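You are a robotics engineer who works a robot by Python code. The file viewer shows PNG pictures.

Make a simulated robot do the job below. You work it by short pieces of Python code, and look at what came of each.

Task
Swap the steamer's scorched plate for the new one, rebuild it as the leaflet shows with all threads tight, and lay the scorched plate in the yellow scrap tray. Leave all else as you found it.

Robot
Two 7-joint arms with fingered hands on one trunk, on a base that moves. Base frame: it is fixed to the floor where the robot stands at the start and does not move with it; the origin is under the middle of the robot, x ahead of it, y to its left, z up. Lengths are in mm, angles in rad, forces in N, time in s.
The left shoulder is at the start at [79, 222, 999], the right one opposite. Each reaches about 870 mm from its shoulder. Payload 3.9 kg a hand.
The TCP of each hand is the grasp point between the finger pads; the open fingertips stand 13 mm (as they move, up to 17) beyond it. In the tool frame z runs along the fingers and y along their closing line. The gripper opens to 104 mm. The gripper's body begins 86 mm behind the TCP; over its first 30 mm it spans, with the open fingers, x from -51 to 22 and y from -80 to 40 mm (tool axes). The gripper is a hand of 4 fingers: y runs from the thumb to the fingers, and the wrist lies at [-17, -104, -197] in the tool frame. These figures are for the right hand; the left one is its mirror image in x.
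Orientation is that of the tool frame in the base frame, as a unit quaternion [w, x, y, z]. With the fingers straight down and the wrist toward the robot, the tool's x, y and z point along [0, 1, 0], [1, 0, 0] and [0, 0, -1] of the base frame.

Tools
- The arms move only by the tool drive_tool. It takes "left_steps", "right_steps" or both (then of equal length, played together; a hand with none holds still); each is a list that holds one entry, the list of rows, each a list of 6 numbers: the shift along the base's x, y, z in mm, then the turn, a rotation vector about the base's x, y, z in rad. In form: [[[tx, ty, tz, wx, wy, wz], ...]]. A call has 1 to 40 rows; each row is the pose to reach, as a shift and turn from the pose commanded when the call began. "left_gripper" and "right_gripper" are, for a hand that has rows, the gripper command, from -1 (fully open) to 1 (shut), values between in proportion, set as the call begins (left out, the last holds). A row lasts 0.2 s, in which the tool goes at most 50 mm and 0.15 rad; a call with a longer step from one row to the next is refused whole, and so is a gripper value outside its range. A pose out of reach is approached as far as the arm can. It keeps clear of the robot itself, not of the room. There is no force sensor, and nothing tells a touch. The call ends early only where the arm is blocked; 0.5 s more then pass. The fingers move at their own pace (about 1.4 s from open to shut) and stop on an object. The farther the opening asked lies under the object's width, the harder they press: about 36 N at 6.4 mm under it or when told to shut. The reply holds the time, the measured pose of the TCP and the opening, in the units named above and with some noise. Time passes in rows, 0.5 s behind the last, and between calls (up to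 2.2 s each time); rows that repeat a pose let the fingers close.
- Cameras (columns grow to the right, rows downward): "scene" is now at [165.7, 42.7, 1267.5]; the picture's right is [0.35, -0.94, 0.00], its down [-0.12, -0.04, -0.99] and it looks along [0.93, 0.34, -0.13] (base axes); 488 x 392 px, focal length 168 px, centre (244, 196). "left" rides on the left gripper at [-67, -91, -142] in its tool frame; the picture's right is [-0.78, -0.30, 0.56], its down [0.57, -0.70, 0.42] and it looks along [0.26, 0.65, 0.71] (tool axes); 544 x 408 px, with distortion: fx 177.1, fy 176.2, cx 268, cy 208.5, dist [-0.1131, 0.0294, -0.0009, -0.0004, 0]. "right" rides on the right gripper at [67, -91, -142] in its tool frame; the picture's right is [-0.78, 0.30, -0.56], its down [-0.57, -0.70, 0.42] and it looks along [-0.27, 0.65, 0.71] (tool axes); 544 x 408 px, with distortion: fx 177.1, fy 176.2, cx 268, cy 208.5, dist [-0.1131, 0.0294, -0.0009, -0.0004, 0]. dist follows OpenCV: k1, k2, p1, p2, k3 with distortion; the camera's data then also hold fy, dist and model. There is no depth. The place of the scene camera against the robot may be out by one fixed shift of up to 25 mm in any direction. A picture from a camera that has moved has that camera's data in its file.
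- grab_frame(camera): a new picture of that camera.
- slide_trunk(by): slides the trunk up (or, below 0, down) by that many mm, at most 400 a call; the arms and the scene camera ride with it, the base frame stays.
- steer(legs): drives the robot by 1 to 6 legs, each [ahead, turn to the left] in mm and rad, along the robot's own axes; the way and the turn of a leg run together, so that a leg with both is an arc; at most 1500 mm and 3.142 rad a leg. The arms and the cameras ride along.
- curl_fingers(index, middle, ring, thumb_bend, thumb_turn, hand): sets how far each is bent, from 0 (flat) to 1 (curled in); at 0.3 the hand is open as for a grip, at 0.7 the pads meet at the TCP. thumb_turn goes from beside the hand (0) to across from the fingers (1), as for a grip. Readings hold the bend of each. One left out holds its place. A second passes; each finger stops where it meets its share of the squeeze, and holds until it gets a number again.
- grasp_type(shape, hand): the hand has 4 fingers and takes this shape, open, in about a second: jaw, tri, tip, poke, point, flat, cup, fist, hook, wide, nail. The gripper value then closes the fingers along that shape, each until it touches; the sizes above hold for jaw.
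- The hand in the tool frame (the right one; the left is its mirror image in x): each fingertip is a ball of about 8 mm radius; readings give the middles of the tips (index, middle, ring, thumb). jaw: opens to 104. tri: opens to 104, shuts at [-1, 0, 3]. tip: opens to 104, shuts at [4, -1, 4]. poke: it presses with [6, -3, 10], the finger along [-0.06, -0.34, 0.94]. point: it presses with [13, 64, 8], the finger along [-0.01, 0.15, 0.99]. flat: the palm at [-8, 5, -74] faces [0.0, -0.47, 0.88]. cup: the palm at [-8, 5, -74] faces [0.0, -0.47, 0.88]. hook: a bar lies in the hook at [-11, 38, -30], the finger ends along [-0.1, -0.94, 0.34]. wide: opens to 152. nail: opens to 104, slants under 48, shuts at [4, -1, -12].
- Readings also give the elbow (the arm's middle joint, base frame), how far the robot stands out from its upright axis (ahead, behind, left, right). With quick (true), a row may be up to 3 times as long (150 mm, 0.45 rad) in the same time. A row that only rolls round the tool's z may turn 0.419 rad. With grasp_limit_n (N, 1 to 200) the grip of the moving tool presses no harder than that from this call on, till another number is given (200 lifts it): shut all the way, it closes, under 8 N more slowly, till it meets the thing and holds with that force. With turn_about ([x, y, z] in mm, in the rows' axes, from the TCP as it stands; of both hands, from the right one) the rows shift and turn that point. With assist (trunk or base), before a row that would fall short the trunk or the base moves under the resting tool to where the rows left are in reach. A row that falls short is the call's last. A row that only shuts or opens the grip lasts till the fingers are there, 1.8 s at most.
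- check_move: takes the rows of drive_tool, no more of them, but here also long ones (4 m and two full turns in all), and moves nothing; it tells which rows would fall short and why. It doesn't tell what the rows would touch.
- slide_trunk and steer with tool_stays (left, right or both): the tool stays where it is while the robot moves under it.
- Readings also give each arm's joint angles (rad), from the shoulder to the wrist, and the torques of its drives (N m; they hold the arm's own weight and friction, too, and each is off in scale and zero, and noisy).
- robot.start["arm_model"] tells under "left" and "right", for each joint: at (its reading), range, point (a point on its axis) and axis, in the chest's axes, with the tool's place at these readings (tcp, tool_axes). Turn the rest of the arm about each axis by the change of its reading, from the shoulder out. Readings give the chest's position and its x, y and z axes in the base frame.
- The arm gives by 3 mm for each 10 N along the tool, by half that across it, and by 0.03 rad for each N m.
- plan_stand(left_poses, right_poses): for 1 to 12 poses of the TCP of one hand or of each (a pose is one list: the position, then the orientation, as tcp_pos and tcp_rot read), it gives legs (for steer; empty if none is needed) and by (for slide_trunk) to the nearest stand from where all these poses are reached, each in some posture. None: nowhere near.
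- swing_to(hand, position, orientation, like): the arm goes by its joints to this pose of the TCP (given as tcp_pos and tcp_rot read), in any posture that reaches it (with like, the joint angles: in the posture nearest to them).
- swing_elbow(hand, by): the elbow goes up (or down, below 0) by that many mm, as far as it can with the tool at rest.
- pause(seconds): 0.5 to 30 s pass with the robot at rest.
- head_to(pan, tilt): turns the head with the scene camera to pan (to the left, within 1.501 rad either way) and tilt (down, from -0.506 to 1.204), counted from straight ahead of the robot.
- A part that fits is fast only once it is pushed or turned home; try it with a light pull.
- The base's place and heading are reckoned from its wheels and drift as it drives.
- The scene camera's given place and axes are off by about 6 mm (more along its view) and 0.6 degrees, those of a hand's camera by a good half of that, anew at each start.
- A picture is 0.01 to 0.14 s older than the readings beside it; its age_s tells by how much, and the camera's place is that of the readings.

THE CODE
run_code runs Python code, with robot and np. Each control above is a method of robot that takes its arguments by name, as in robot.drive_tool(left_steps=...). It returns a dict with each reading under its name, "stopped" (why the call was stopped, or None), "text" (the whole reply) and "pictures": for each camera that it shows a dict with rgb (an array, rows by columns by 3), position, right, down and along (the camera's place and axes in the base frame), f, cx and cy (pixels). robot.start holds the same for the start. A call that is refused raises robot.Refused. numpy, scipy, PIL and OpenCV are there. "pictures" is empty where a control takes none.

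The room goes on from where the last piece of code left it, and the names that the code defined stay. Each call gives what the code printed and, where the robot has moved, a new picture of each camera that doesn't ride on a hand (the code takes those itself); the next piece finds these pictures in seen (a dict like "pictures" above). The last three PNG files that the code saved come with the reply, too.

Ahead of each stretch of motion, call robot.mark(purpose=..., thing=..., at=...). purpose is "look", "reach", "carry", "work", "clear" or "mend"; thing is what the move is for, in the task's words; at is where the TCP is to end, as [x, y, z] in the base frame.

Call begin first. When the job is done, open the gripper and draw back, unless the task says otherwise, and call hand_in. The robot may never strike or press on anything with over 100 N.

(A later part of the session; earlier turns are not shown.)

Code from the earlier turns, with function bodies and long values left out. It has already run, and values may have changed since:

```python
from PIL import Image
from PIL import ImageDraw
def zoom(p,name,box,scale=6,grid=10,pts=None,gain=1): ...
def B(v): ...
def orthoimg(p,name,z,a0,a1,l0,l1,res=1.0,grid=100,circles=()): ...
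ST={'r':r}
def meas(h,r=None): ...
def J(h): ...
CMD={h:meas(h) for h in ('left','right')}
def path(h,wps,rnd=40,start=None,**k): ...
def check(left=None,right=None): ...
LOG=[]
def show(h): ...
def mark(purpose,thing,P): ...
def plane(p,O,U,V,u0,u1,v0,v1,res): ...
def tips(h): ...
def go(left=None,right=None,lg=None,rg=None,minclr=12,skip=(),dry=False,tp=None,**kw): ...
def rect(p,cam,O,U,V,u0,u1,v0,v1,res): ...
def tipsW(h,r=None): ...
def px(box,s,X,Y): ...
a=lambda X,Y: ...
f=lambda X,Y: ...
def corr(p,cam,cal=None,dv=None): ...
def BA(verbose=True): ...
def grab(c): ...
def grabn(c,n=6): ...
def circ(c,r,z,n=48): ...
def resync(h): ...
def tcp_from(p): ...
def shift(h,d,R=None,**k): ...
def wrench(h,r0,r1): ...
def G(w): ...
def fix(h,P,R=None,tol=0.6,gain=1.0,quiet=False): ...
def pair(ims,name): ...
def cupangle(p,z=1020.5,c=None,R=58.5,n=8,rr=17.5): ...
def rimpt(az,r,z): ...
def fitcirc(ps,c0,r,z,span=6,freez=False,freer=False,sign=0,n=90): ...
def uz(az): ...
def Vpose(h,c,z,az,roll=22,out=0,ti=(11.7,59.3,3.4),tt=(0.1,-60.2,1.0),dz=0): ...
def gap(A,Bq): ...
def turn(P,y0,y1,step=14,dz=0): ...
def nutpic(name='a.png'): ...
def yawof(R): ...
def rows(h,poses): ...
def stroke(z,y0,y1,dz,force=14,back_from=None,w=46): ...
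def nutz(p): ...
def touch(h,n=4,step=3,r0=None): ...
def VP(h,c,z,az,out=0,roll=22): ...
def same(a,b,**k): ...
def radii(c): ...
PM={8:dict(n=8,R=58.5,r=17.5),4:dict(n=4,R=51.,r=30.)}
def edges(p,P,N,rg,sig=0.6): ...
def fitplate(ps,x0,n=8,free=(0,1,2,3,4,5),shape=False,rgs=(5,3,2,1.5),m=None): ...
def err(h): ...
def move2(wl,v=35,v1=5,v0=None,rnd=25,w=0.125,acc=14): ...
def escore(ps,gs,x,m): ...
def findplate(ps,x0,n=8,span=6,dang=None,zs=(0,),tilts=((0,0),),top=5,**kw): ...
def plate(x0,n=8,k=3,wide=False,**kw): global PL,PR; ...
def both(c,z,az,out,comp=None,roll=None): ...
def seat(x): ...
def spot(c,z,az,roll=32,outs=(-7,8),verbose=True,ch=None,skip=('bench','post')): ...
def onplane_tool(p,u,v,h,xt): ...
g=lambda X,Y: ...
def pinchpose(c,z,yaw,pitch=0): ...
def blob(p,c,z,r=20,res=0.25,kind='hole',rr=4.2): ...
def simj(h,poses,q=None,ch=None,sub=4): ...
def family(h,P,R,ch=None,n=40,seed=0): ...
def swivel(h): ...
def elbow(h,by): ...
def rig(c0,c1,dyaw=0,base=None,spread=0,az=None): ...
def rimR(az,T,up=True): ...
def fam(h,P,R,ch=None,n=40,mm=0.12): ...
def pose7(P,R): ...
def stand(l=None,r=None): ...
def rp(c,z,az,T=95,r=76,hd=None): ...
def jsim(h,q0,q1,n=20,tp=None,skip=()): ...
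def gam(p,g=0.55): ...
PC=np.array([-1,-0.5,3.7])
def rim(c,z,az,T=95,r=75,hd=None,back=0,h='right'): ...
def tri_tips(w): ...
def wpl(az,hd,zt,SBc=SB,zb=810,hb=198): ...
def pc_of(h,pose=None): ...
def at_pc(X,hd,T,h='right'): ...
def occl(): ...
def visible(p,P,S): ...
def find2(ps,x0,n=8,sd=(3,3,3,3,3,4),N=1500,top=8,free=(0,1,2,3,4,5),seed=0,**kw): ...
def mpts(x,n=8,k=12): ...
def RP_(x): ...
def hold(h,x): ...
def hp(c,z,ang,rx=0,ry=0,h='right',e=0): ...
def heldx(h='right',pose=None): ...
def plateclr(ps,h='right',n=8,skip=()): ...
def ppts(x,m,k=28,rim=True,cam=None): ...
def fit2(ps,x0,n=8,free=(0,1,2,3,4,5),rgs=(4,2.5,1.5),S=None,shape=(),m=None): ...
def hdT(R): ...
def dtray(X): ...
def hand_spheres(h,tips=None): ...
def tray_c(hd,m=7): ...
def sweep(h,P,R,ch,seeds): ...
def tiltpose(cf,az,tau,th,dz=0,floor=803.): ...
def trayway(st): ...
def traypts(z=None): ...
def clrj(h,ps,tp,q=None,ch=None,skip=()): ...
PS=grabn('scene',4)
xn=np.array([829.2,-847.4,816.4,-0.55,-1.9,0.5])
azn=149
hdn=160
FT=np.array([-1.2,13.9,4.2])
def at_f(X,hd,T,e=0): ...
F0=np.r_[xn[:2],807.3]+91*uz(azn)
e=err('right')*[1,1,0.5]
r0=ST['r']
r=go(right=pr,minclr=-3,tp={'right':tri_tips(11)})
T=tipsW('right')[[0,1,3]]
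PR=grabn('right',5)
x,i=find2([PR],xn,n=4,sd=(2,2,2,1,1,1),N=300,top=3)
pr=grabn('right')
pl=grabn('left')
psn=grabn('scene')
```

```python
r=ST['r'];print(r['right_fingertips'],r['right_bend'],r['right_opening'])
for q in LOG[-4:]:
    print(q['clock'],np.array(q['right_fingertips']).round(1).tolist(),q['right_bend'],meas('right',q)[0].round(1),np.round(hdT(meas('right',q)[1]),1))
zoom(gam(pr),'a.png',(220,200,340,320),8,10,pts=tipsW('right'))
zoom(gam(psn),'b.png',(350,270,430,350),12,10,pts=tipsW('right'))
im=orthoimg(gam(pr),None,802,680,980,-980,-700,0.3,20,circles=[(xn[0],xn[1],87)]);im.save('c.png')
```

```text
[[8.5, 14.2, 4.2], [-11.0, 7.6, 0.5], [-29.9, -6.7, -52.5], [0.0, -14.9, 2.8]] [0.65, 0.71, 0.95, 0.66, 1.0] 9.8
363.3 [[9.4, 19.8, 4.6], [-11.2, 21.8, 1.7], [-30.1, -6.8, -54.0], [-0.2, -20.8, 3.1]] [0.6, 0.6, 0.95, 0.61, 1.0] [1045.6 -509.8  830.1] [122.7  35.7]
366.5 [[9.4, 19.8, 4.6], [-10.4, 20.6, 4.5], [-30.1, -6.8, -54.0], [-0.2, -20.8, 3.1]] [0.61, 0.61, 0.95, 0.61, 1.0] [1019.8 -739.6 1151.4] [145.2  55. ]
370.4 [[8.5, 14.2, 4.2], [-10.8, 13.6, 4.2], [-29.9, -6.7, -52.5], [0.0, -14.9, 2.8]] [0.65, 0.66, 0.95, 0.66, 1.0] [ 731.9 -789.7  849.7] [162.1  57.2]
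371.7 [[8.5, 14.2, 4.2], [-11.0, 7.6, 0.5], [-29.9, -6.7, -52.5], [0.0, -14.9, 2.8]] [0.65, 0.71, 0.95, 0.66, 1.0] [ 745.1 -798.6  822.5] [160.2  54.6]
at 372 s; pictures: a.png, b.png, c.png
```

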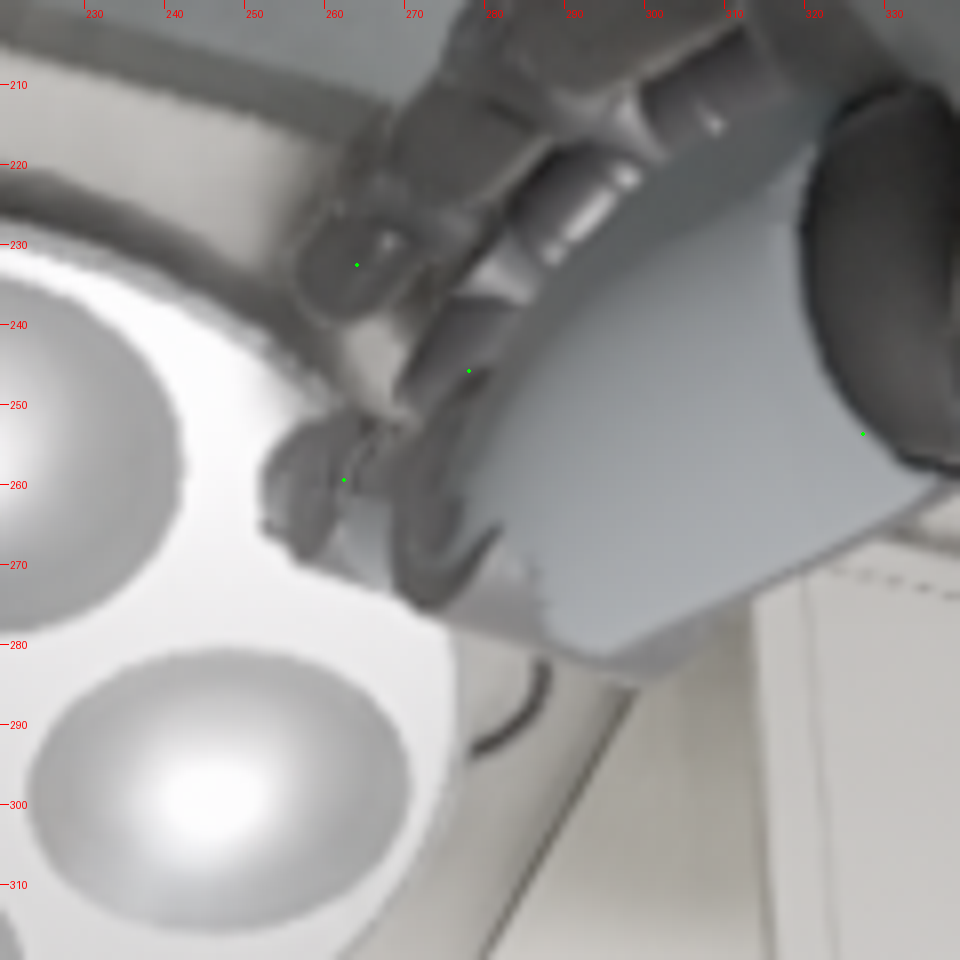

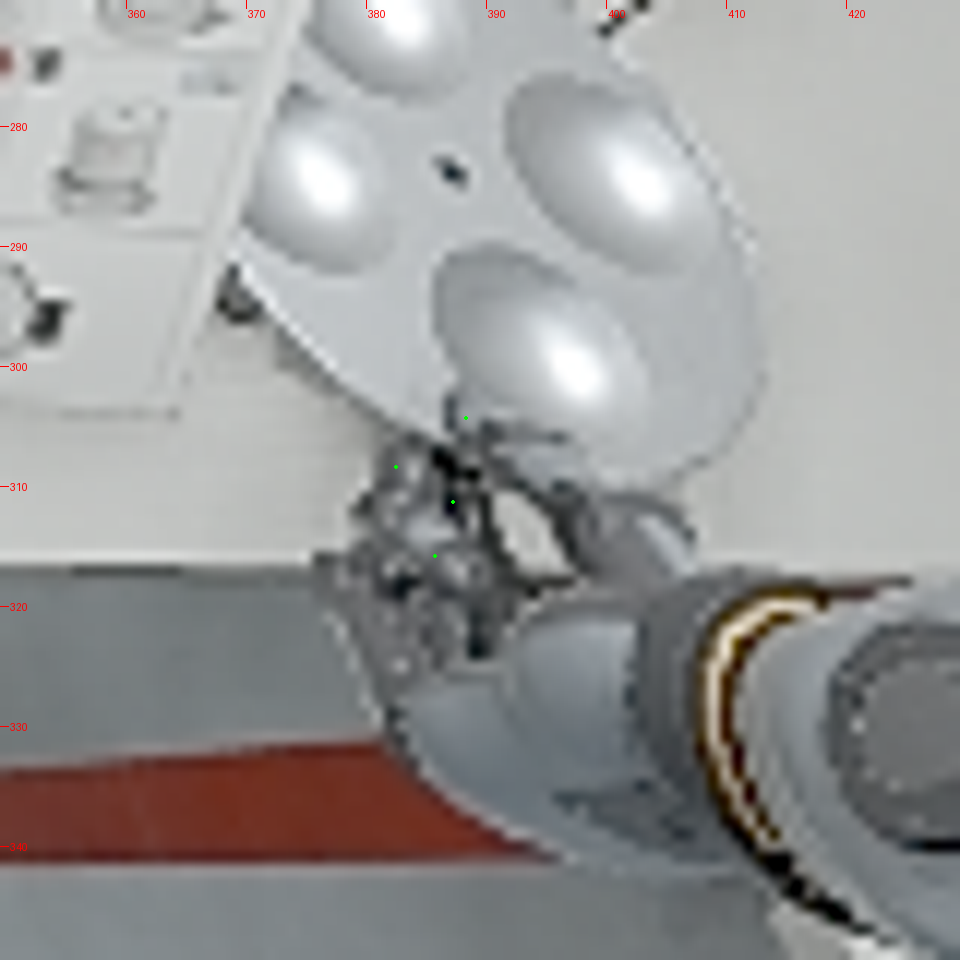

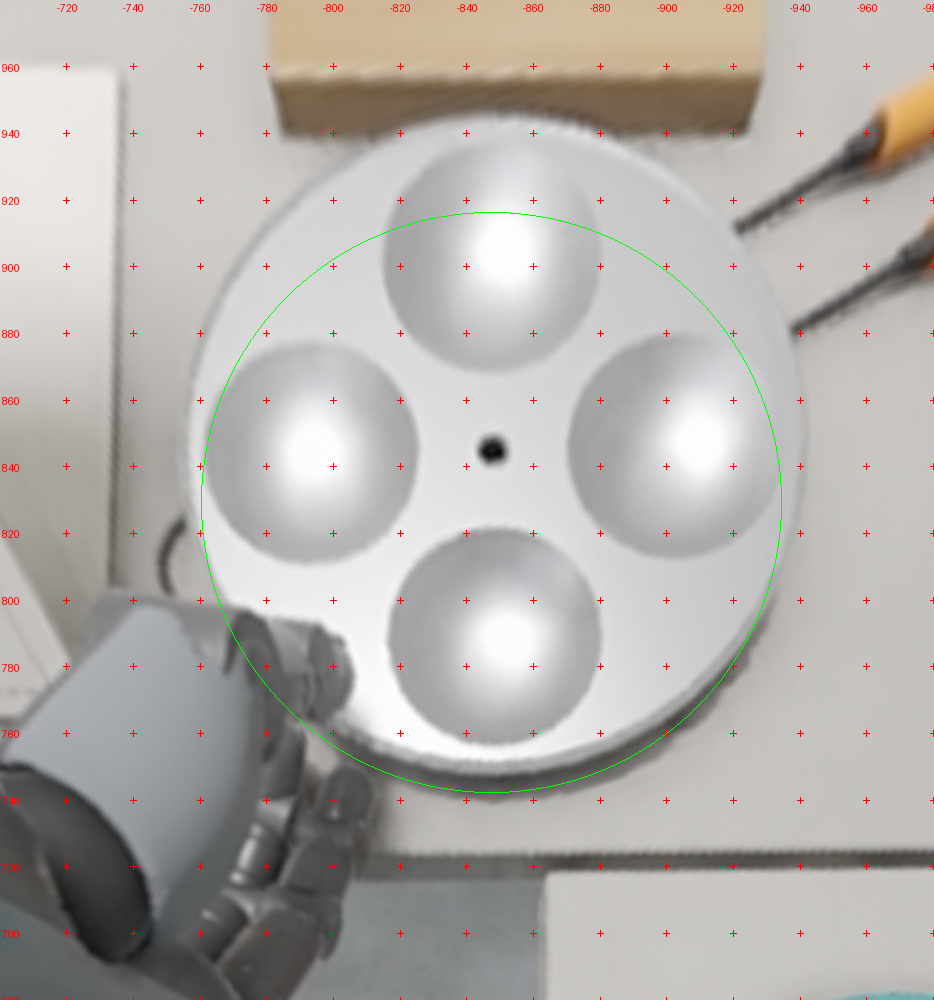

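```python
def FTw(w): return np.array([-1.2,w/2+8.4,4.2])
def atF(X,hd,T,w,e=0): R=rimR(hd,T);return np.array(X,float)-R@FTw(w)-e,R
def Fp(r,z,az=149,c=None): c=xn if c is None else c;return np.r_[c[:2],z]+r*uz(az)
for hd in (160,155,150):
  for T0 in (35,40):
    wps=[atF(Fp(99,810.5),hd,T0,16),atF(Fp(92,809.3),hd,T0,16),atF(Fp(86,810.5),hd,52,16),atF(Fp(78,826),hd,78,16)]
    ps=path('right',wps,rnd=2,v=20,w=0.09)
    Q,w=simj('right',ps)
    print(hd,T0,len(ps),round(w,1));print(Q[::2].round(2))
    print(check(right=ps)[:200])
```

```text
160 35 13 0.2
[[ 0.74  1.63 -2.23  1.78 -0.68 -0.26 -0.38]
 [ 1.07  1.59 -2.56  1.83 -0.15 -0.13 -0.82]
 [ 0.98  1.63 -2.38  1.91  0.45 -0.21 -1.44]
 [ 0.42  1.68 -1.85  1.85 -0.23 -0.25 -0.9 ]
 [ 0.14  1.66 -1.59  1.8  -0.7  -0.36 -0.5 ]
 [ 0.05  1.61 -1.54  1.76 -0.93 -0.56 -0.31]
 [ 0.    1.55 -1.53  1.71 -1.03 -0.74 -0.24]]
every row is in reach
right fingertips at the last pose, as now bent (base frame): [[1031.0, -425.0, 828.0], [1028.0, -406.0, 835.0], [977.0, -392.0, 860.0], [1035.0, -417.0, 856.0]]
160 40 11 0.2
[[ 0.74  1.63 -2.24  1.79 -0.67 -0.26 -0.39]
 [ 1.07  1.6  -2.56  1.84 -0.09 -0.14 -0.88]
 [ 0.67  1.66 -2.12  1.81 -0.42 -0.22 -0.66]
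 [ 0.43  1.65 -1.91  1.78 -0.78 -0.38 -0.36]
 [ 0.35  1.61 -1.88  1.75 -0.94 -0.61 -0.22]
 [ 0.29  1.55 -1.88  1.71 -1.   -0.81 -0.17]]
every row is in reach
right fingertips at the last pose, as now bent (base frame): [[1031.0, -425.0, 828.0], [1028.0, -406.0, 835.0], [977.0, -392.0, 860.0], [1035.0, -417.0, 856.0]]
155 35 13 0.2
[[ 0.73  1.63 -2.23  1.79 -0.66 -0.27 -0.38]
 [ 1.07  1.59 -2.56  1.82 -0.17 -0.13 -0.73]
 [ 1.02  1.62 -2.43  1.91  0.46 -0.21 -1.35]
 [ 0.51  1.68 -1.94  1.87 -0.17 -0.28 -0.85]
 [ 0.28  1.65 -1.73  1.83 -0.59 -0.42 -0.49]
 [ 0.19  1.61 -1.69  1.79 -0.8  -0.62 -0.33]
 [ 0.14  1.54 -1.69  1.75 -0.9  -0.81 -0.25]]
every row is in reach
right fingertips at the last pose, as now bent (base frame): [[1030.0, -425.0, 828.0], [1029.0, -406.0, 835.0], [979.0, -387.0, 860.0], [1035.0, -417.0, 856.0]]
155 40 12 0.2
[[ 0.73  1.63 -2.23  1.79 -0.67 -0.28 -0.37]
 [ 1.07  1.59 -2.56  1.81 -0.3  -0.15 -0.59]
 [ 0.88  1.63 -2.35  1.83 -0.3  -0.21 -0.64]
 [ 0.64  1.64 -2.12  1.81 -0.61 -0.37 -0.39]
 [ 0.54  1.61 -2.08  1.8  -0.78 -0.58 -0.25]
 [ 0.47  1.54 -2.07  1.77 -0.85 -0.8  -0.18]]
every row is in reach
right fingertips at the last pose, as now bent (base frame): [[1030.0, -425.0, 828.0], [1029.0, -406.0, 835.0], [979.0, -387.0, 860.0], [1035.0, -417.0, 856.0]]
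150 35 14 0.2
[[ 0.72  1.63 -2.22  1.79 -0.67 -0.28 -0.36]
 [ 1.03  1.59 -2.52  1.81 -0.31 -0.15 -0.55]
 [ 1.16  1.57 -2.56  1.92  0.7  -0.2  -1.43]
 [ 0.67  1.67 -2.08  1.9   0.08 -0.28 -0.98]
 [ 0.4   1.66 -1.85  1.86 -0.37 -0.4  -0.59]
 [ 0.29  1.62 -1.78  1.84 -0.62 -0.58 -0.39]
 [ 0.23  1.56 -1.77  1.8  -0.74 -0.79 -0.29]]
every row is in reach
right fingertips at the last pose, as now bent (base frame): [[1029.0, -425.0, 828.0], [1030.0, -406.0, 835.0], [982.0, -383.0, 860.0], [1035.0, -418.0, 856.0]]
150 40 12 0.2
[[ 0.72  1.63 -2.23  1.79 -0.66 -0.29 -0.36]
 [ 1.02  1.6  -2.51  1.83 -0.28 -0.18 -0.56]
 [ 0.89  1.63 -2.34  1.86 -0.1  -0.24 -0.75]
 [ 0.63  1.64 -2.1   1.85 -0.46 -0.39 -0.46]
 [ 0.52  1.6  -2.05  1.83 -0.65 -0.6  -0.3 ]
 [ 0.46  1.54 -2.04  1.8  -0.74 -0.83 -0.22]]
every row is in reach
right fingertips at the last pose, as now bent (base frame): [[1029.0, -425.0, 828.0], [1030.0, -406.0, 835.0], [982.0, -383.0, 860.0], [1035.0, -418.0, 856.0]]
at 372 s; pictures: scene
```

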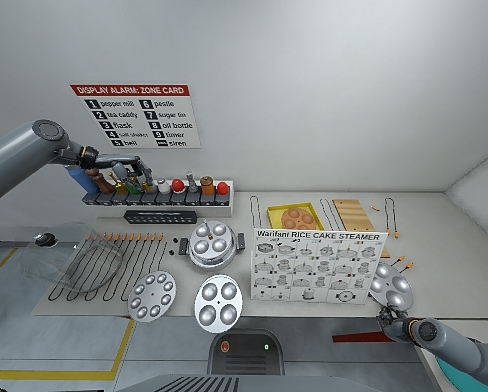

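```python
r0=ST['r']
mark('reach','new plate',atF(Fp(93,809.5),160,44,24)[0])
ps=path('right',[atF(Fp(102,817),160,48,11)],v=12,w=0.08)
go(right=ps,tp={'right':tri_tips(11)},skip=('bench','new','side'),minclr=5)
e=err('right');print('err',e.round(1),np.round(hdT(meas('right')[1]),1),tipsW('right').round(1),ST['r']['right_fingertips'],J('right').round(2))
ps=path('right',[atF(Fp(100,810.5),160,44,24,e),atF(Fp(93,809.6),160,44,24,e)],rnd=2,v=6,w=0.06,v0=4,v1=3)
print(len(ps));r1=ST['r']
go(right=ps,rg=G(24),tp={'right':tri_tips(24)},skip=('bench','new','side'),minclr=5)
print('err',err('right').round(1),np.round(hdT(meas('right')[1]),1),tipsW('right').round(1),ST['r']['right_fingertips'],J('right').round(2),wrench('right',r1,ST['r']))
pr=grabn('right');psn=grabn('scene')
x1,inf=find2([pr],xn,4,sd=(3,3,1,1.5,1.5,2),N=600);print(x1.round(1),inf)
T_=tipsW('right');print(np.hypot(*(T_[:,:2]-x1[:2]).T).round(1))
zoom(gam(pr),'a.png',(120,190,340,350),5,10,pts=np.r_[T_,mpts(x1,4)])
```

```text
sim right 2 err 0.0 margin 0.54 q [ 0.52  1.7  -1.98  1.89 -0.32 -0.25 -0.81] elbow [ 596. -809. 1371.] {'leaflet': (39, 13, 0), 'leafback': (66, 13, 1)}
right t 372.7 P [ 748.99 -796.87  830.2 ] dP [1.82 1.23 0.06] dR [-0.12  0.03 -0.17] open 12.5 q [ 0.84  1.66 -2.33  1.84 -0.53 -0.24 -0.53] tq [ 3.4   8.9   0.6   1.04 -0.04  0.05  0.05]
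err [1.8 1.2 0.1] [159.7  48. ] [[ 740.1 -802.7  816.9]
 [ 744.5 -784.1  811.2]
 [ 726.9 -756.8  870.2]
 [ 760.3 -801.   839.4]] [[8.5, 14.2, 4.2], [-10.5, 19.9, 6.3], [-29.9, -6.7, -52.5], [0.0, -14.9, 2.8]] [ 0.84  1.66 -2.33  1.84 -0.53 -0.24 -0.53]
3
sim right 3 err 0.0 margin 0.33 q [ 0.59  1.7  -2.    1.91  0.11 -0.24 -1.21] elbow [ 604. -809. 1371.] {'leaflet': (34, 13, 2), 'leafback': (67, 13, 0)}
right t 373.8 P [ 758.09 -805.34  829.4 ] dP [-0.21  0.54  2.67] dR [ 0.1   0.17 -0.17] open 24.1 q [ 0.9   1.64 -2.36  1.82 -0.25 -0.17 -0.78] tq [ 4.6   7.96  1.55  0.05 -0.05 -0.33  0.04]
err [-0.2  0.5  2.7] [159.9  43.8] [[ 744.3 -809.2  813.2]
 [ 750.2 -790.1  812.3]
 [ 738.8 -766.4  871.9]
 [ 774.6 -811.1  841.6]] [[8.4, 19.6, 3.7], [-11.6, 21.0, 3.6], [-29.9, -6.7, -52.5], [-0.3, -21.1, 3.3]] [ 0.9   1.64 -2.36  1.82 -0.25 -0.17 -0.78] (array([ 3.6, -1.5, -5.3]), array([ 1.2 , -0.94,  0.95, -0.99, -0.01, -0.38, -0.01]))
[ 833.5 -846.8  809.4   -1.2   -3.4    0.2] {'med': 0.33, 'n': 207, 'good': 141, 'spread': np.float64(0.3)}
[ 96.8 100.8 124.2  68.9]
at 374 s; pictures: scene, a.png
```

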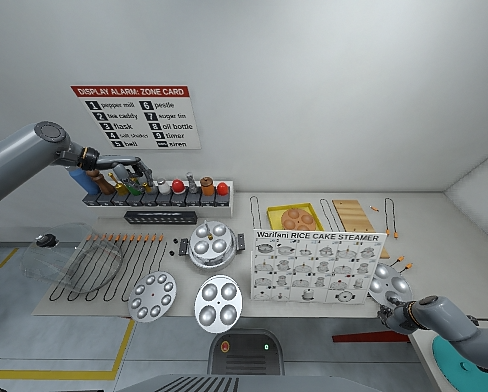

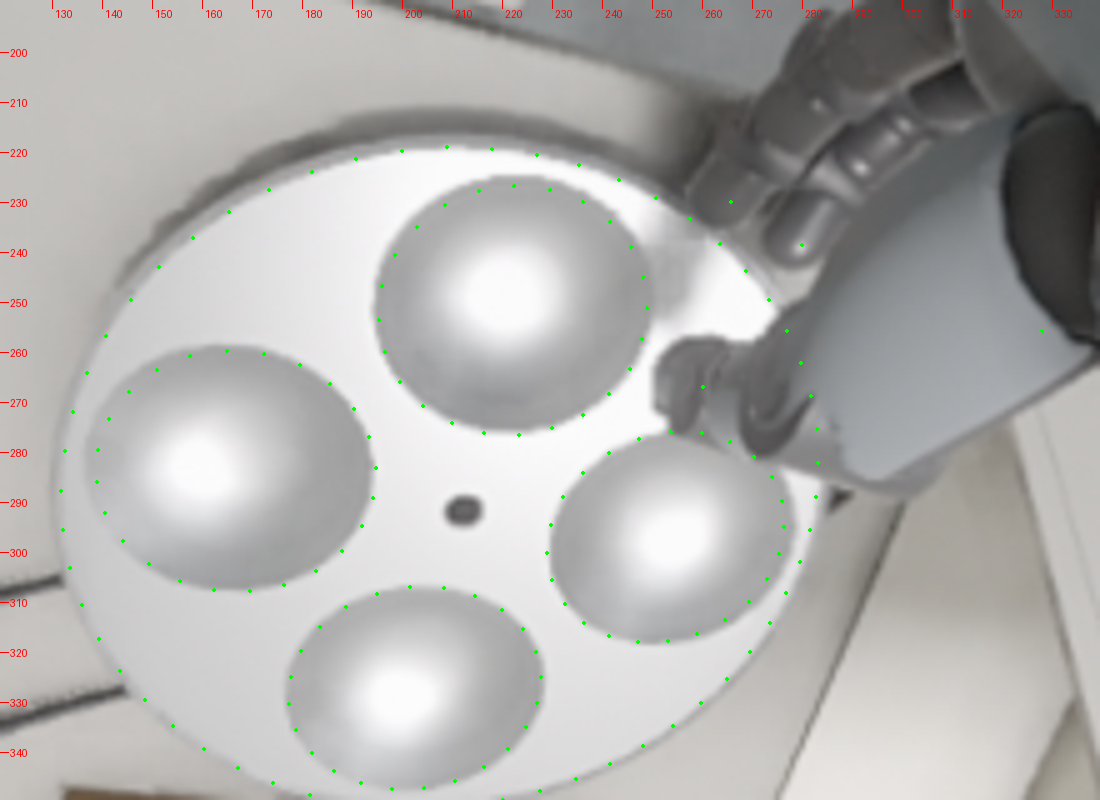

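```python
print(PM)
for z in (809,811,813,815,816.4):
    x0=x1.copy();d=x1[:3]-pr['position'];x0[:3]=pr['position']+d*(z-pr['position'][2])/d[2]
    x_,inf=fit2([pr],x0,4,(0,1,3,4,5));print(z,x_.round(1),inf)
x_,inf=find2([pr,psn],xn,4,sd=(3,3,3,1.5,1.5,2),N=600);print(x_.round(1),inf)
x_,inf=fit2([psn],xn,4,(0,1,5));print(x_.round(1),inf)
print(pr['position'].round(1))
zoom(gam(pr),'a.png',(120,190,340,370),5,10,pts=np.r_[T_,mpts(xn,4)])
```

```text
{8: {'n': 8, 'R': 58.5, 'r': 18.2}, 4: {'n': 4, 'R': 50.3, 'r': 29.6}}
809 [ 833.8 -846.9  809.    -0.8   -3.7    0.5] {'med': 0.38, 'n': 206, 'good': 136}
811 [ 832.5 -846.8  811.     0.1   -3.     0.7] {'med': 0.41, 'n': 209, 'good': 118}
813 [ 830.5 -847.   813.    -2.    -2.5    0. ] {'med': 0.32, 'n': 204, 'good': 132}
815 [ 829.2 -847.3  815.    -0.9   -2.2    0.5] {'med': 0.19, 'n': 215, 'good': 192}
816.4 [ 828.5 -847.3  816.4   -0.6   -1.6    0.5] {'med': 0.21, 'n': 219, 'good': 195}
[ 828.6 -847.3  815.9   -0.6   -1.9    0.5] {'med': 0.25, 'n': 392, 'good': 309, 'spread': np.float64(0.1)}
[ 826.6 -848.2  816.4   -0.6   -1.9    0.3] {'med': 0.14, 'n': 184, 'good': 157}
[ 699.1 -860.4  996.1]
at 374 s; pictures: a.png
```

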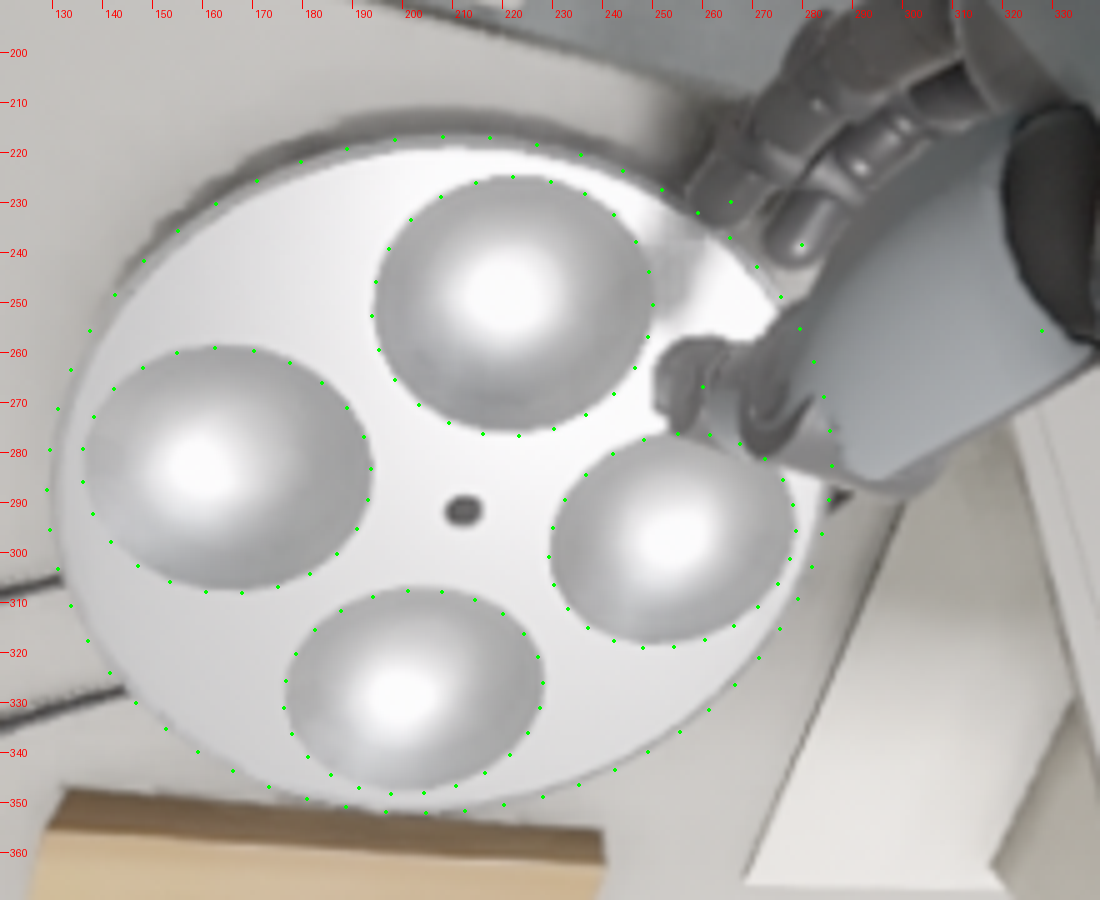

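```python
xn=np.array([828.7,-847.3,815.9,-0.6,-1.9,0.5])
P,R=CMD['right'];u=uz(160)
mark('reach','new plate',P+np.array([0,0,-4.])-3*u)
ps=[(P+2*u+[0,0,-3],R),(P+1*u+[0,0,-4.2],R),(P-1*u+[0,0,-4.2],R),(P-3*u+[0,0,-4.0],R)]
r1=ST['r']
go(right=ps,tp={'right':tri_tips(24)},skip=('bench','new','side'),minclr=5)
print('err',err('right').round(1),np.round(hdT(meas('right')[1]),1),tipsW('right').round(1),ST['r']['right_fingertips'],J('right').round(2),wrench('right',r1,ST['r']))
pr=grabn('right');psn=grabn('scene')
x1,inf=find2([pr,psn],xn,4,sd=(3,3,1,1.5,1.5,2),N=600);print(x1.round(1),inf)
T_=tipsW('right');print(np.hypot(*(T_[:,:2]-x1[:2]).T).round(1))
zoom(gam(pr),'a.png',(120,190,340,370),5,10,pts=np.r_[T_,mpts(x1,4)])
```

```text
sim right 4 err 0.0 margin 0.37 q [ 0.47  1.67 -1.86  1.89  0.18 -0.26 -1.29] elbow [ 600. -809. 1366.] {'leaflet': (31, 13, 3), 'leafback': (68, 25, 3)}
right t 375.0 P [ 759.33 -806.24  824.9 ] dP [-1.79  0.67  2.17] dR [0.46 0.42 0.1 ] open 22.0 q [ 0.9   1.62 -2.36  1.81 -0.24 -0.15 -0.78] tq [ 5.61  6.34  1.53  0.5   0.17 -0.29 -0.05]
err [-1.8  0.7  2.2] [160.4  43.5] [[ 745.5 -810.1  808.7]
 [ 753.6 -792.4  810.7]
 [ 740.1 -767.7  867.8]
 [ 775.9 -812.   837. ]] [[8.4, 19.6, 3.7], [-11.0, 17.1, 3.4], [-29.9, -6.7, -52.5], [-0.3, -21.1, 3.3]] [ 0.9   1.62 -2.36  1.81 -0.24 -0.15 -0.78] (array([ 2.3,  0.2, -5.1]), array([ 1.01, -1.62, -0.02,  0.45,  0.22,  0.04, -0.09]))
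[ 827.4 -848.2  815.8   -0.4   -2.     0.6] {'med': 0.2, 'n': 395, 'good': 352, 'spread': np.float64(0.0)}
[ 90.3  92.5 118.8  62.9]
at 375 s; pictures: scene, a.png
```

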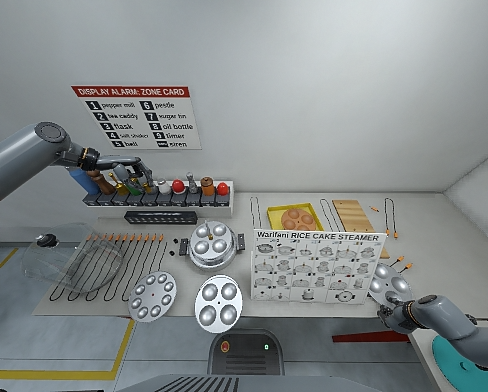

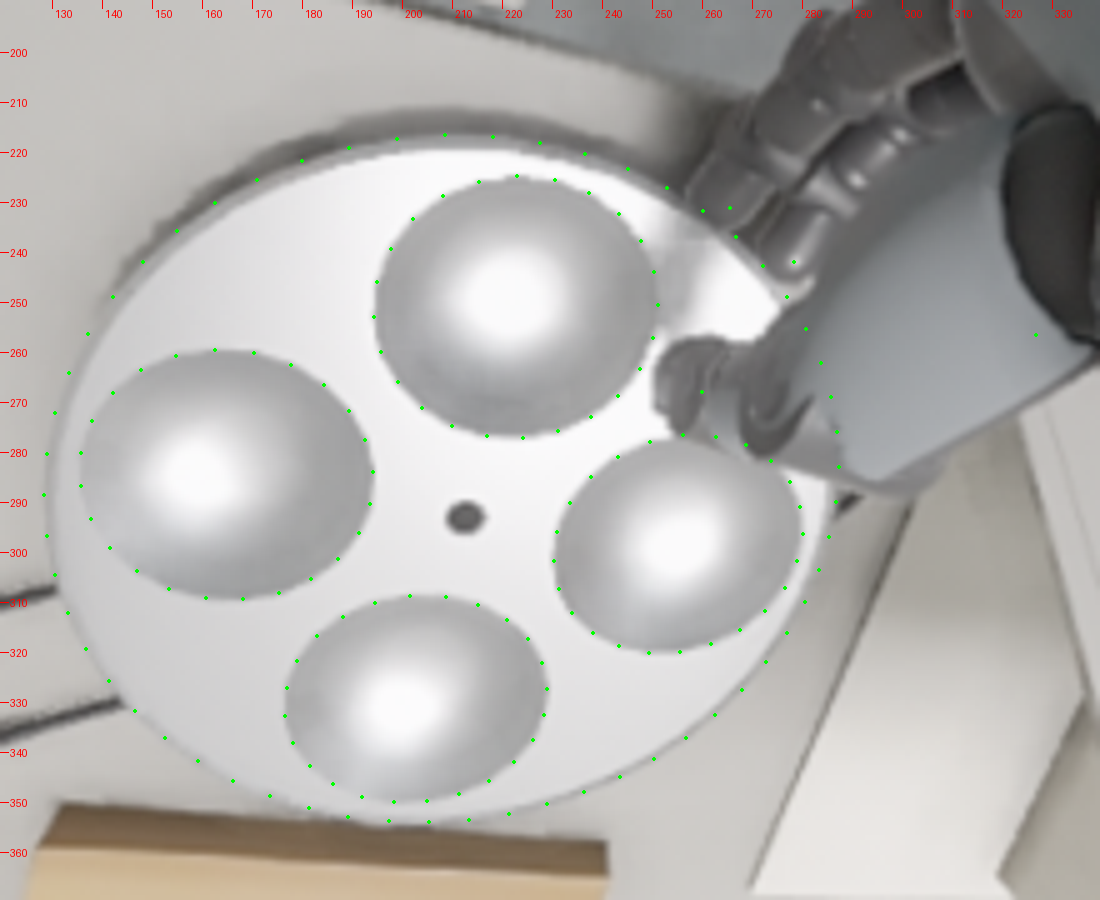

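```python
P,R=CMD['right'];u=uz(160);X0=P+R@FTw(24);print(X0.round(1))
zz=np.array([0,0,1.])
Xe=X0-21*u;Xe[2]=826
mark('work','new plate',atF(Xe,160,79,11)[0])
ps1=[atF(X0-2.5*u+0.3*zz,160,44.5,24),atF(X0-5*u+0.8*zz,160,46,24)]
go(right=ps1,tp={'right':tri_tips(24)},skip=('bench','new','side'),minclr=5)
P,R=CMD['right'];X1=P+R@FTw(11);print(X1.round(1),tipsW('right').round(1))
ps=path('right',[atF(X1-4*u+2.5*zz,160,58,11),atF(Xe,160,79,11)],rnd=3,v=8,w=0.07,v0=4,v1=4)
print(len(ps));Q=clrj('right',ps,tri_tips(11),skip=('new',))
r1=ST['r']
go(right=ps,rg=G(11),tp={'right':tri_tips(11)},skip=('bench','new','side'),minclr=5)
print('err',err('right').round(1),np.round(hdT(meas('right')[1]),1),tipsW('right').round(1),ST['r']['right_fingertips'],J('right').round(2),wrench('right',r1,ST['r']))
pr=grabn('right');psn=grabn('scene')
x0=xn+[10,-4,4,4,8,0]
x1,inf=find2([pr,psn],x0,4,sd=(6,5,3,4,5,4),N=2500);print(x1.round(1),inf)
T_=tipsW('right');print(((T_-x1[:3])@RP_(x1)).round(1),np.hypot(*((T_-x1[:3])@RP_(x1))[:,:2].T).round(1))
zoom(gam(pr),'a.png',(120,170,340,370),5,10,pts=np.r_[T_,mpts(x1,4)])
zoom(gam(psn),'b.png',(340,240,440,340),10,10,pts=np.r_[T_,mpts(x1,4)])
```

```text
[ 750.5 -801.8  805.5]
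sim right 2 err 0.0 margin 0.36 q [ 0.59  1.66 -2.01  1.84 -0.07 -0.22 -1.01] elbow [ 608. -807. 1367.] {'leaflet': (30, 14, 1), 'leafback': (67, 25, 0)}
right t 375.9 P [ 759.09 -807.01  829.5 ] dP [-6.16  1.41  5.57] dR [ 0.6   0.91 -0.15] open 23.9 q [ 0.83  1.64 -2.29  1.81 -0.29 -0.16 -0.75] tq [ 5.92  7.2   1.88 -0.26  0.22 -0.53 -0.09]
[ 759.4 -805.   811. ] [[ 745.6 -810.9  813. ]
 [ 751.4 -792.1  813.4]
 [ 739.  -768.   871.5]
 [ 775.4 -812.7  842.1]]
9
least-motion 0.2 [ 0.27  1.51 -1.85  1.66 -1.   -0.81 -0.16] {'bench': (5, 0, 0), 'side': (53, 2, 7), 'leaflet': (23, 14, 8)}
sim right 9 err 0.0 margin 0.62 q [-0.15  1.5  -1.33  1.65 -1.06 -0.7  -0.28] elbow [ 543. -806. 1309.] {'leaflet': (23, 14, 8), 'leafback': (68, 14, 0)}
right t 378.2 P [ 767.99 -808.23  843.1 ] dP [-0.43  1.34  2.65] dR [0.54 0.87 0.13] open 11.0 q [ 0.24  1.55 -1.8   1.7  -1.01 -0.79 -0.18] tq [2.13 9.69 0.93 1.37 0.09 0.19 0.02]
err [-0.4  1.3  2.7] [160.2  78. ] [[ 766.  -816.3  829.5]
 [ 772.3 -797.7  831.8]
 [ 729.9 -762.7  861. ]
 [ 773.5 -810.8  856.8]] [[8.3, 13.1, 3.7], [-11.3, 11.0, 2.8], [-29.9, -6.7, -53.9], [0.5, -14.7, 3.1]] [ 0.24  1.55 -1.8   1.7  -1.01 -0.78 -0.18] (array([-6.7,  0.9,  3.2]), array([-3.79,  2.49, -0.95,  1.63, -0.13,  0.72,  0.11]))
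[ 846.6 -851.1  817.5    1.4   -1.5    0.4] {'med': 0.28, 'n': 428, 'good': 315, 'spread': np.float64(0.1)}
[[ -80.1   35.6   13.2]
 [ -73.7   54.2   14.9]
 [-115.1   90.2   44.2]
 [ -71.8   41.7   40.2]] [ 87.6  91.5 146.2  83.1]
at 378 s; pictures: scene, a.png, b.png
```

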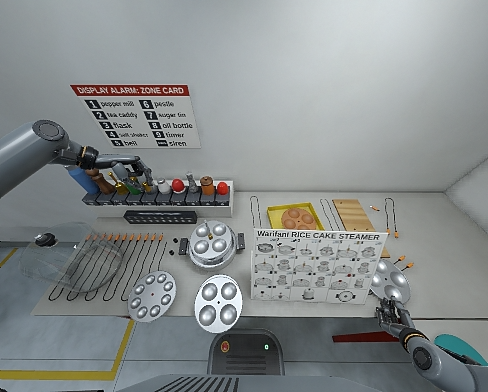

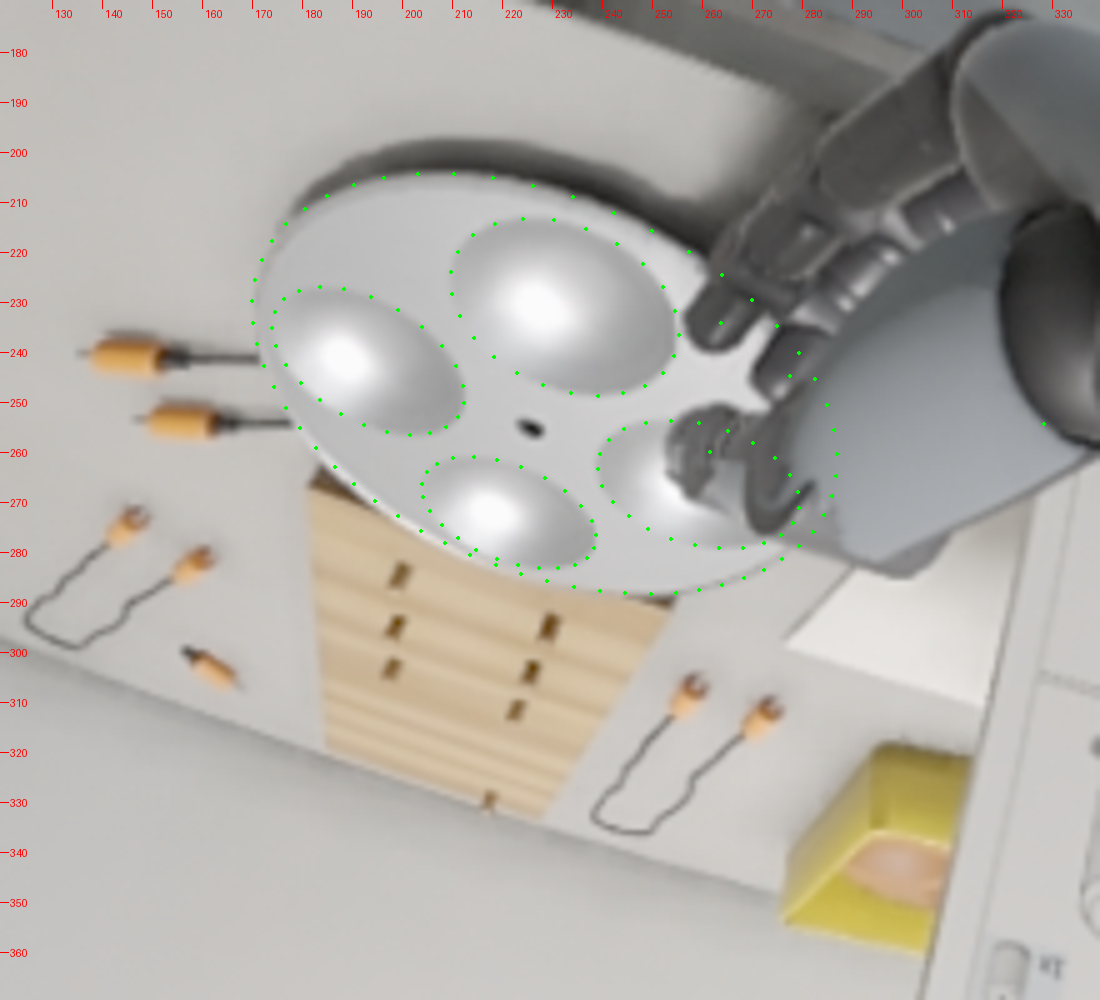

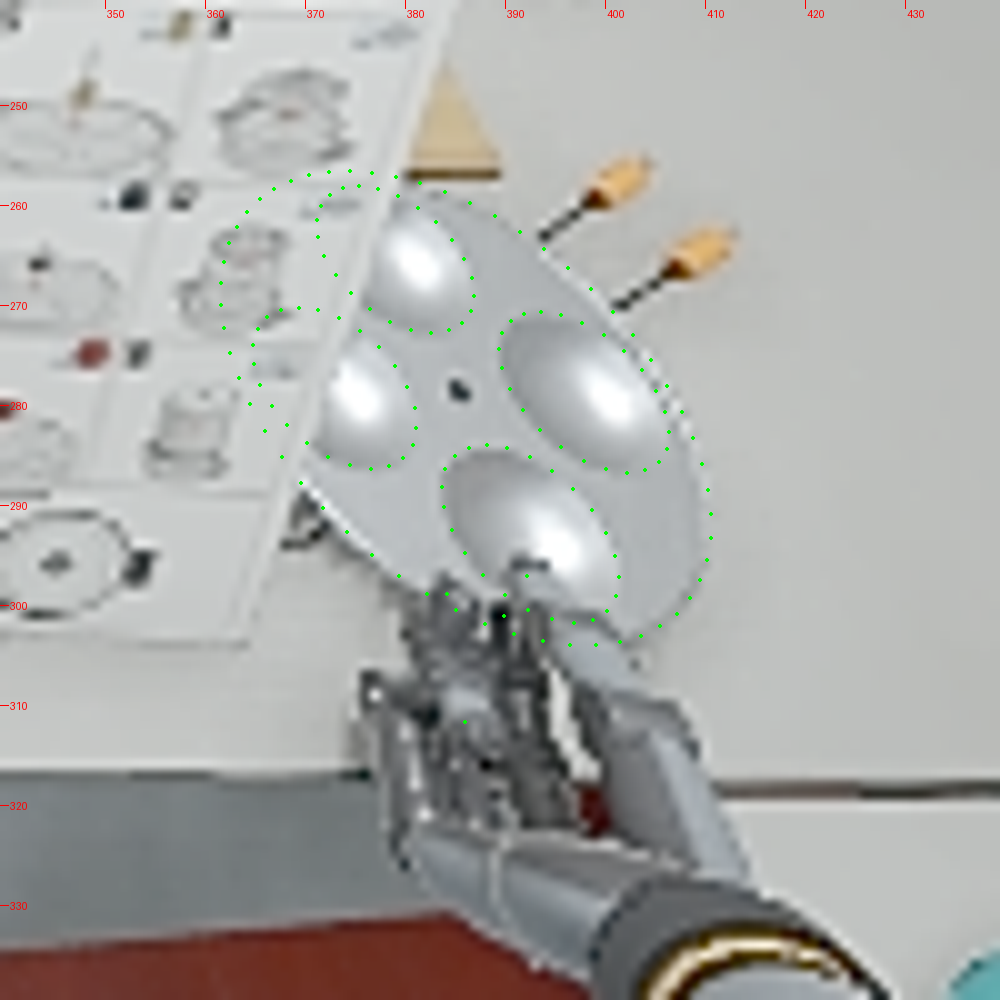

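```python
xn=x1.copy()
P,R=meas('right')
ims=[]
for xo in (8.5,-11):
    a=plane(gam(pr),P+R@np.array([xo,0,0]),-R[:,1],R[:,2],-70,40,-110,30,0.2)
    im=Image.fromarray(np.clip(a,0,255).astype(np.uint8));d=ImageDraw.Draw(im)
    for y in range(-40,70,10):
        for z in range(-110,30,10):
            X=(z+110)/.2;Y=(y+40)/.2;d.line([X-2,Y,X+2,Y],fill=(255,0,0));d.line([X,Y-2,X,Y+2],fill=(255,0,0))
        d.text((2,(y+40)/.2-5),str(y),fill=(255,0,0))
    for z in range(-110,30,10): d.text(((z+110)/.2-8,2),str(z),fill=(255,0,0))
    ims.append(im)
pair(ims,'a.png')
for q in LOG[-60:]:
    if q.get('right_shape')=='tri' or True:
        t=np.array(q['right_fingertips']);print(q['clock'],q['right_shape'],t[0,1:],t[1,1:],t[3,1:],np.round(B(q['chest position']),1))
```

```text
238.9 tip [57.9  3.5] [ -3.  -45.2] [-59.9   1.4] [ 417.8 -301.  1256.2]
241.3 tip [57.9  3.5] [ -3.  -45.2] [-59.9   1.4] [ 417.9 -301.  1255.8]
261.7 tri [16.   3.8] [17.2  4.3] [-15.7   2.7] [ 306.  -300.9 1257.7]
262.8 tri [13.4  4.5] [14.1  3.1] [-13.1   2.5] [ 306.1 -300.7 1257.6]
264.1 tri [13.8  4.4] [14.1  3.1] [-14.3   3. ] [ 305.9 -300.8 1257.6]
265.4 tri [6.5 4.3] [6.1 3.5] [-8.4  2. ] [ 305.9 -300.8 1257.6]
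267.4 tri [6.5 4.3] [5.6 2.9] [-8.4  2. ] [ 305.8 -300.7 1257.6]
268.1 tri [6.5 4.3] [4.9 3.3] [-7.   1.8] [ 306.1 -300.7 1257.6]
269.0 tri [6.5 4.3] [4.9 3.3] [-5.5  2.1] [ 305.8 -300.7 1257.7]
273.2 tri [6.5 4.3] [4.9 3.3] [-5.5  2.1] [ 306.1 -300.8 1257.6]
274.5 tri [6.5 4.3] [4.1 3.4] [-5.5  2.1] [ 306.1 -300.7 1257.6]
276.1 tri [14.5  3.9] [14.8  3.7] [-14.6   2.5] [ 305.9 -300.8 1257.6]
279.5 tri [12.9  4.2] [13.3  4.1] [-14.4   3.2] [ 305.9 -300.9 1257.8]
280.8 tri [12.9  4.2] [13.3  4.1] [-14.4   3.2] [ 305.7 -301.1 1257.8]
281.7 tri [12.9  4.2] [13.3  4.1] [-14.4   3.2] [ 306.  -301.  1257.8]
283.0 tri [12.9  4.2] [13.3  4.1] [-14.4   3.2] [ 306.  -301.  1257.8]
287.5 tri [12.9  4.2] [13.3  4.1] [-14.4   3.2] [ 306.1 -301.  1257.3]
289.1 tri [12.9  4.2] [13.3  4.1] [-14.4   3.2] [ 306.  -300.3 1257.3]
291.2 tri [12.9  4.2] [13.3  4.1] [-14.4   3.2] [ 306.1 -299.7 1257.4]
292.4 tri [12.9  4.2] [14.3  4.3] [-14.4   3.2] [ 306.2 -299.6 1257.4]
293.3 tri [5.9 4.5] [5.3 4.9] [-10.1   3.9] [ 305.8 -299.9 1257.5]
295.2 tri [5.2 3.2] [5.4 4. ] [-10.1   3.9] [ 305.9 -299.8 1257.4]
296.2 tri [6.4 4.7] [5.4 4. ] [-5.5  2.4] [ 306.1 -299.9 1257.4]
299.9 tri [6.4 4.7] [5.4 4. ] [-5.5  2.4] [ 306.2 -299.6 1257.5]
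301.3 tri [6.4 4.7] [5.4 4. ] [-5.5  2.4] [ 306.  -299.7 1257.5]
302.7 tri [15.4  3.7] [14.   4.1] [-16.6   3.1] [ 306.  -299.7 1257.4]
305.0 tri [15.4  3.7] [14.   4.1] [-16.6   3.1] [ 306.1 -299.6 1257.6]
306.5 tri [15.4  3.7] [14.   4.1] [-16.6   3.1] [ 306.  -299.8 1257.6]
310.8 tri [15.4  3.7] [14.   4.1] [-16.6   3.1] [ 305.9 -302.8 1257.5]
311.8 tri [15.4  3.7] [14.   4.1] [-16.6   3.1] [ 306.  -302.7 1257.5]
313.4 tri [15.4  3.7] [14.   4.1] [-16.6   3.1] [ 305.8 -302.8 1257.5]
317.7 tri [15.4  3.7] [14.   4.1] [-16.6   3.1] [ 306.8 -300.7 1256.6]
318.9 tri [15.4  3.7] [14.   4.1] [-16.6   3.1] [ 306.9 -300.6 1256.6]
320.4 tri [4.7 3.6] [5.6 4.1] [-9.2  2.3] [ 306.8 -300.7 1256.6]
321.6 tri [3.7 4.5] [4.3 2.8] [-8.6  2.1] [ 306.9 -300.6 1256.6]
325.9 tri [3.7 4.5] [4.3 2.8] [-7.7  1.9] [ 306.4 -301.7 1257.6]
326.8 tri [3.7 4.5] [4.3 2.8] [-7.7  1.9] [ 305.8 -301.8 1257.6]
328.1 tri [3.7 4.5] [4.9 4. ] [-10.    3.4] [ 306.2 -301.8 1257.6]
330.2 tri [14.5  4. ] [15.  5.] [-13.9   2.7] [ 306.1 -301.8 1257.6]
331.6 tri [14.5  4. ] [13.   4.1] [-13.9   2.7] [ 306.3 -301.8 1257.6]
334.2 tri [14.6  3.6] [15.5  3.6] [-15.7   3.1] [ 305.9 -302.4 1257.6]
336.9 tri [14.6  3.6] [15.5  3.6] [-15.7   3.1] [ 306.  -302.5 1257.6]
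340.8 tri [14.6  3.6] [15.5  3.6] [-15.7   3.1] [ 305.  -300.6 1257.3]
342.1 tri [14.6  3.6] [15.5  3.6] [-15.7   3.1] [ 305.1 -300.5 1257.3]
343.2 tri [7.3 3.5] [7.  3.9] [-8.3  2.4] [ 305.2 -300.6 1257.3]
344.8 tri [7.3 3.5] [6.2 3.8] [-5.   1.7] [ 305.  -301.  1257.3]
348.1 tri [7.3 3.5] [6.2 3.8] [-5.   1.7] [ 306.3 -300.8 1257.2]
356.3 tri [7.3 3.5] [6.2 3.8] [-4.6  2.1] [ 487.5 -300.3 1355.1]
359.0 tri [6.7 3. ] [6.2 3.8] [-5.8  3.2] [ 487.2 -300.8 1359. ]
360.5 tri [9.9 3.6] [6.5 4.7] [-5.7  3.5] [ 486.5 -300.7 1359. ]
361.8 tri [15.   5.5] [7.1 6.5] [-8.9  3.5] [ 486.8 -300.2 1357.3]
363.3 tri [19.8  4.6] [21.8  1.7] [-20.8   3.1] [ 485.8 -300.6 1357.1]
366.5 tri [19.8  4.6] [20.6  4.5] [-20.8   3.1] [ 486.4 -300.4 1356.2]
370.4 tri [14.2  4.2] [13.6  4.2] [-14.9   2.8] [ 486.3 -300.6 1356.6]
371.7 tri [14.2  4.2] [7.6 0.5] [-14.9   2.8] [ 485.6 -298.3 1351.9]
372.7 tri [14.2  4.2] [19.9  6.3] [-14.9   2.8] [ 485.7 -299.8 1352.4]
373.8 tri [19.6  3.7] [21.   3.6] [-21.1   3.3] [ 486.3 -298.7 1358.1]
375.0 tri [19.6  3.7] [17.1  3.4] [-21.1   3.3] [ 484.8 -297.8 1357.3]
375.9 tri [19.6  3.7] [20.1  2.7] [-21.1   3.3] [ 484.5 -297.5 1357.3]
378.2 tri [13.1  3.7] [11.   2.8] [-14.7   3.1] [ 485.7 -298.3 1352.9]
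at 378 s; pictures: a.png
```

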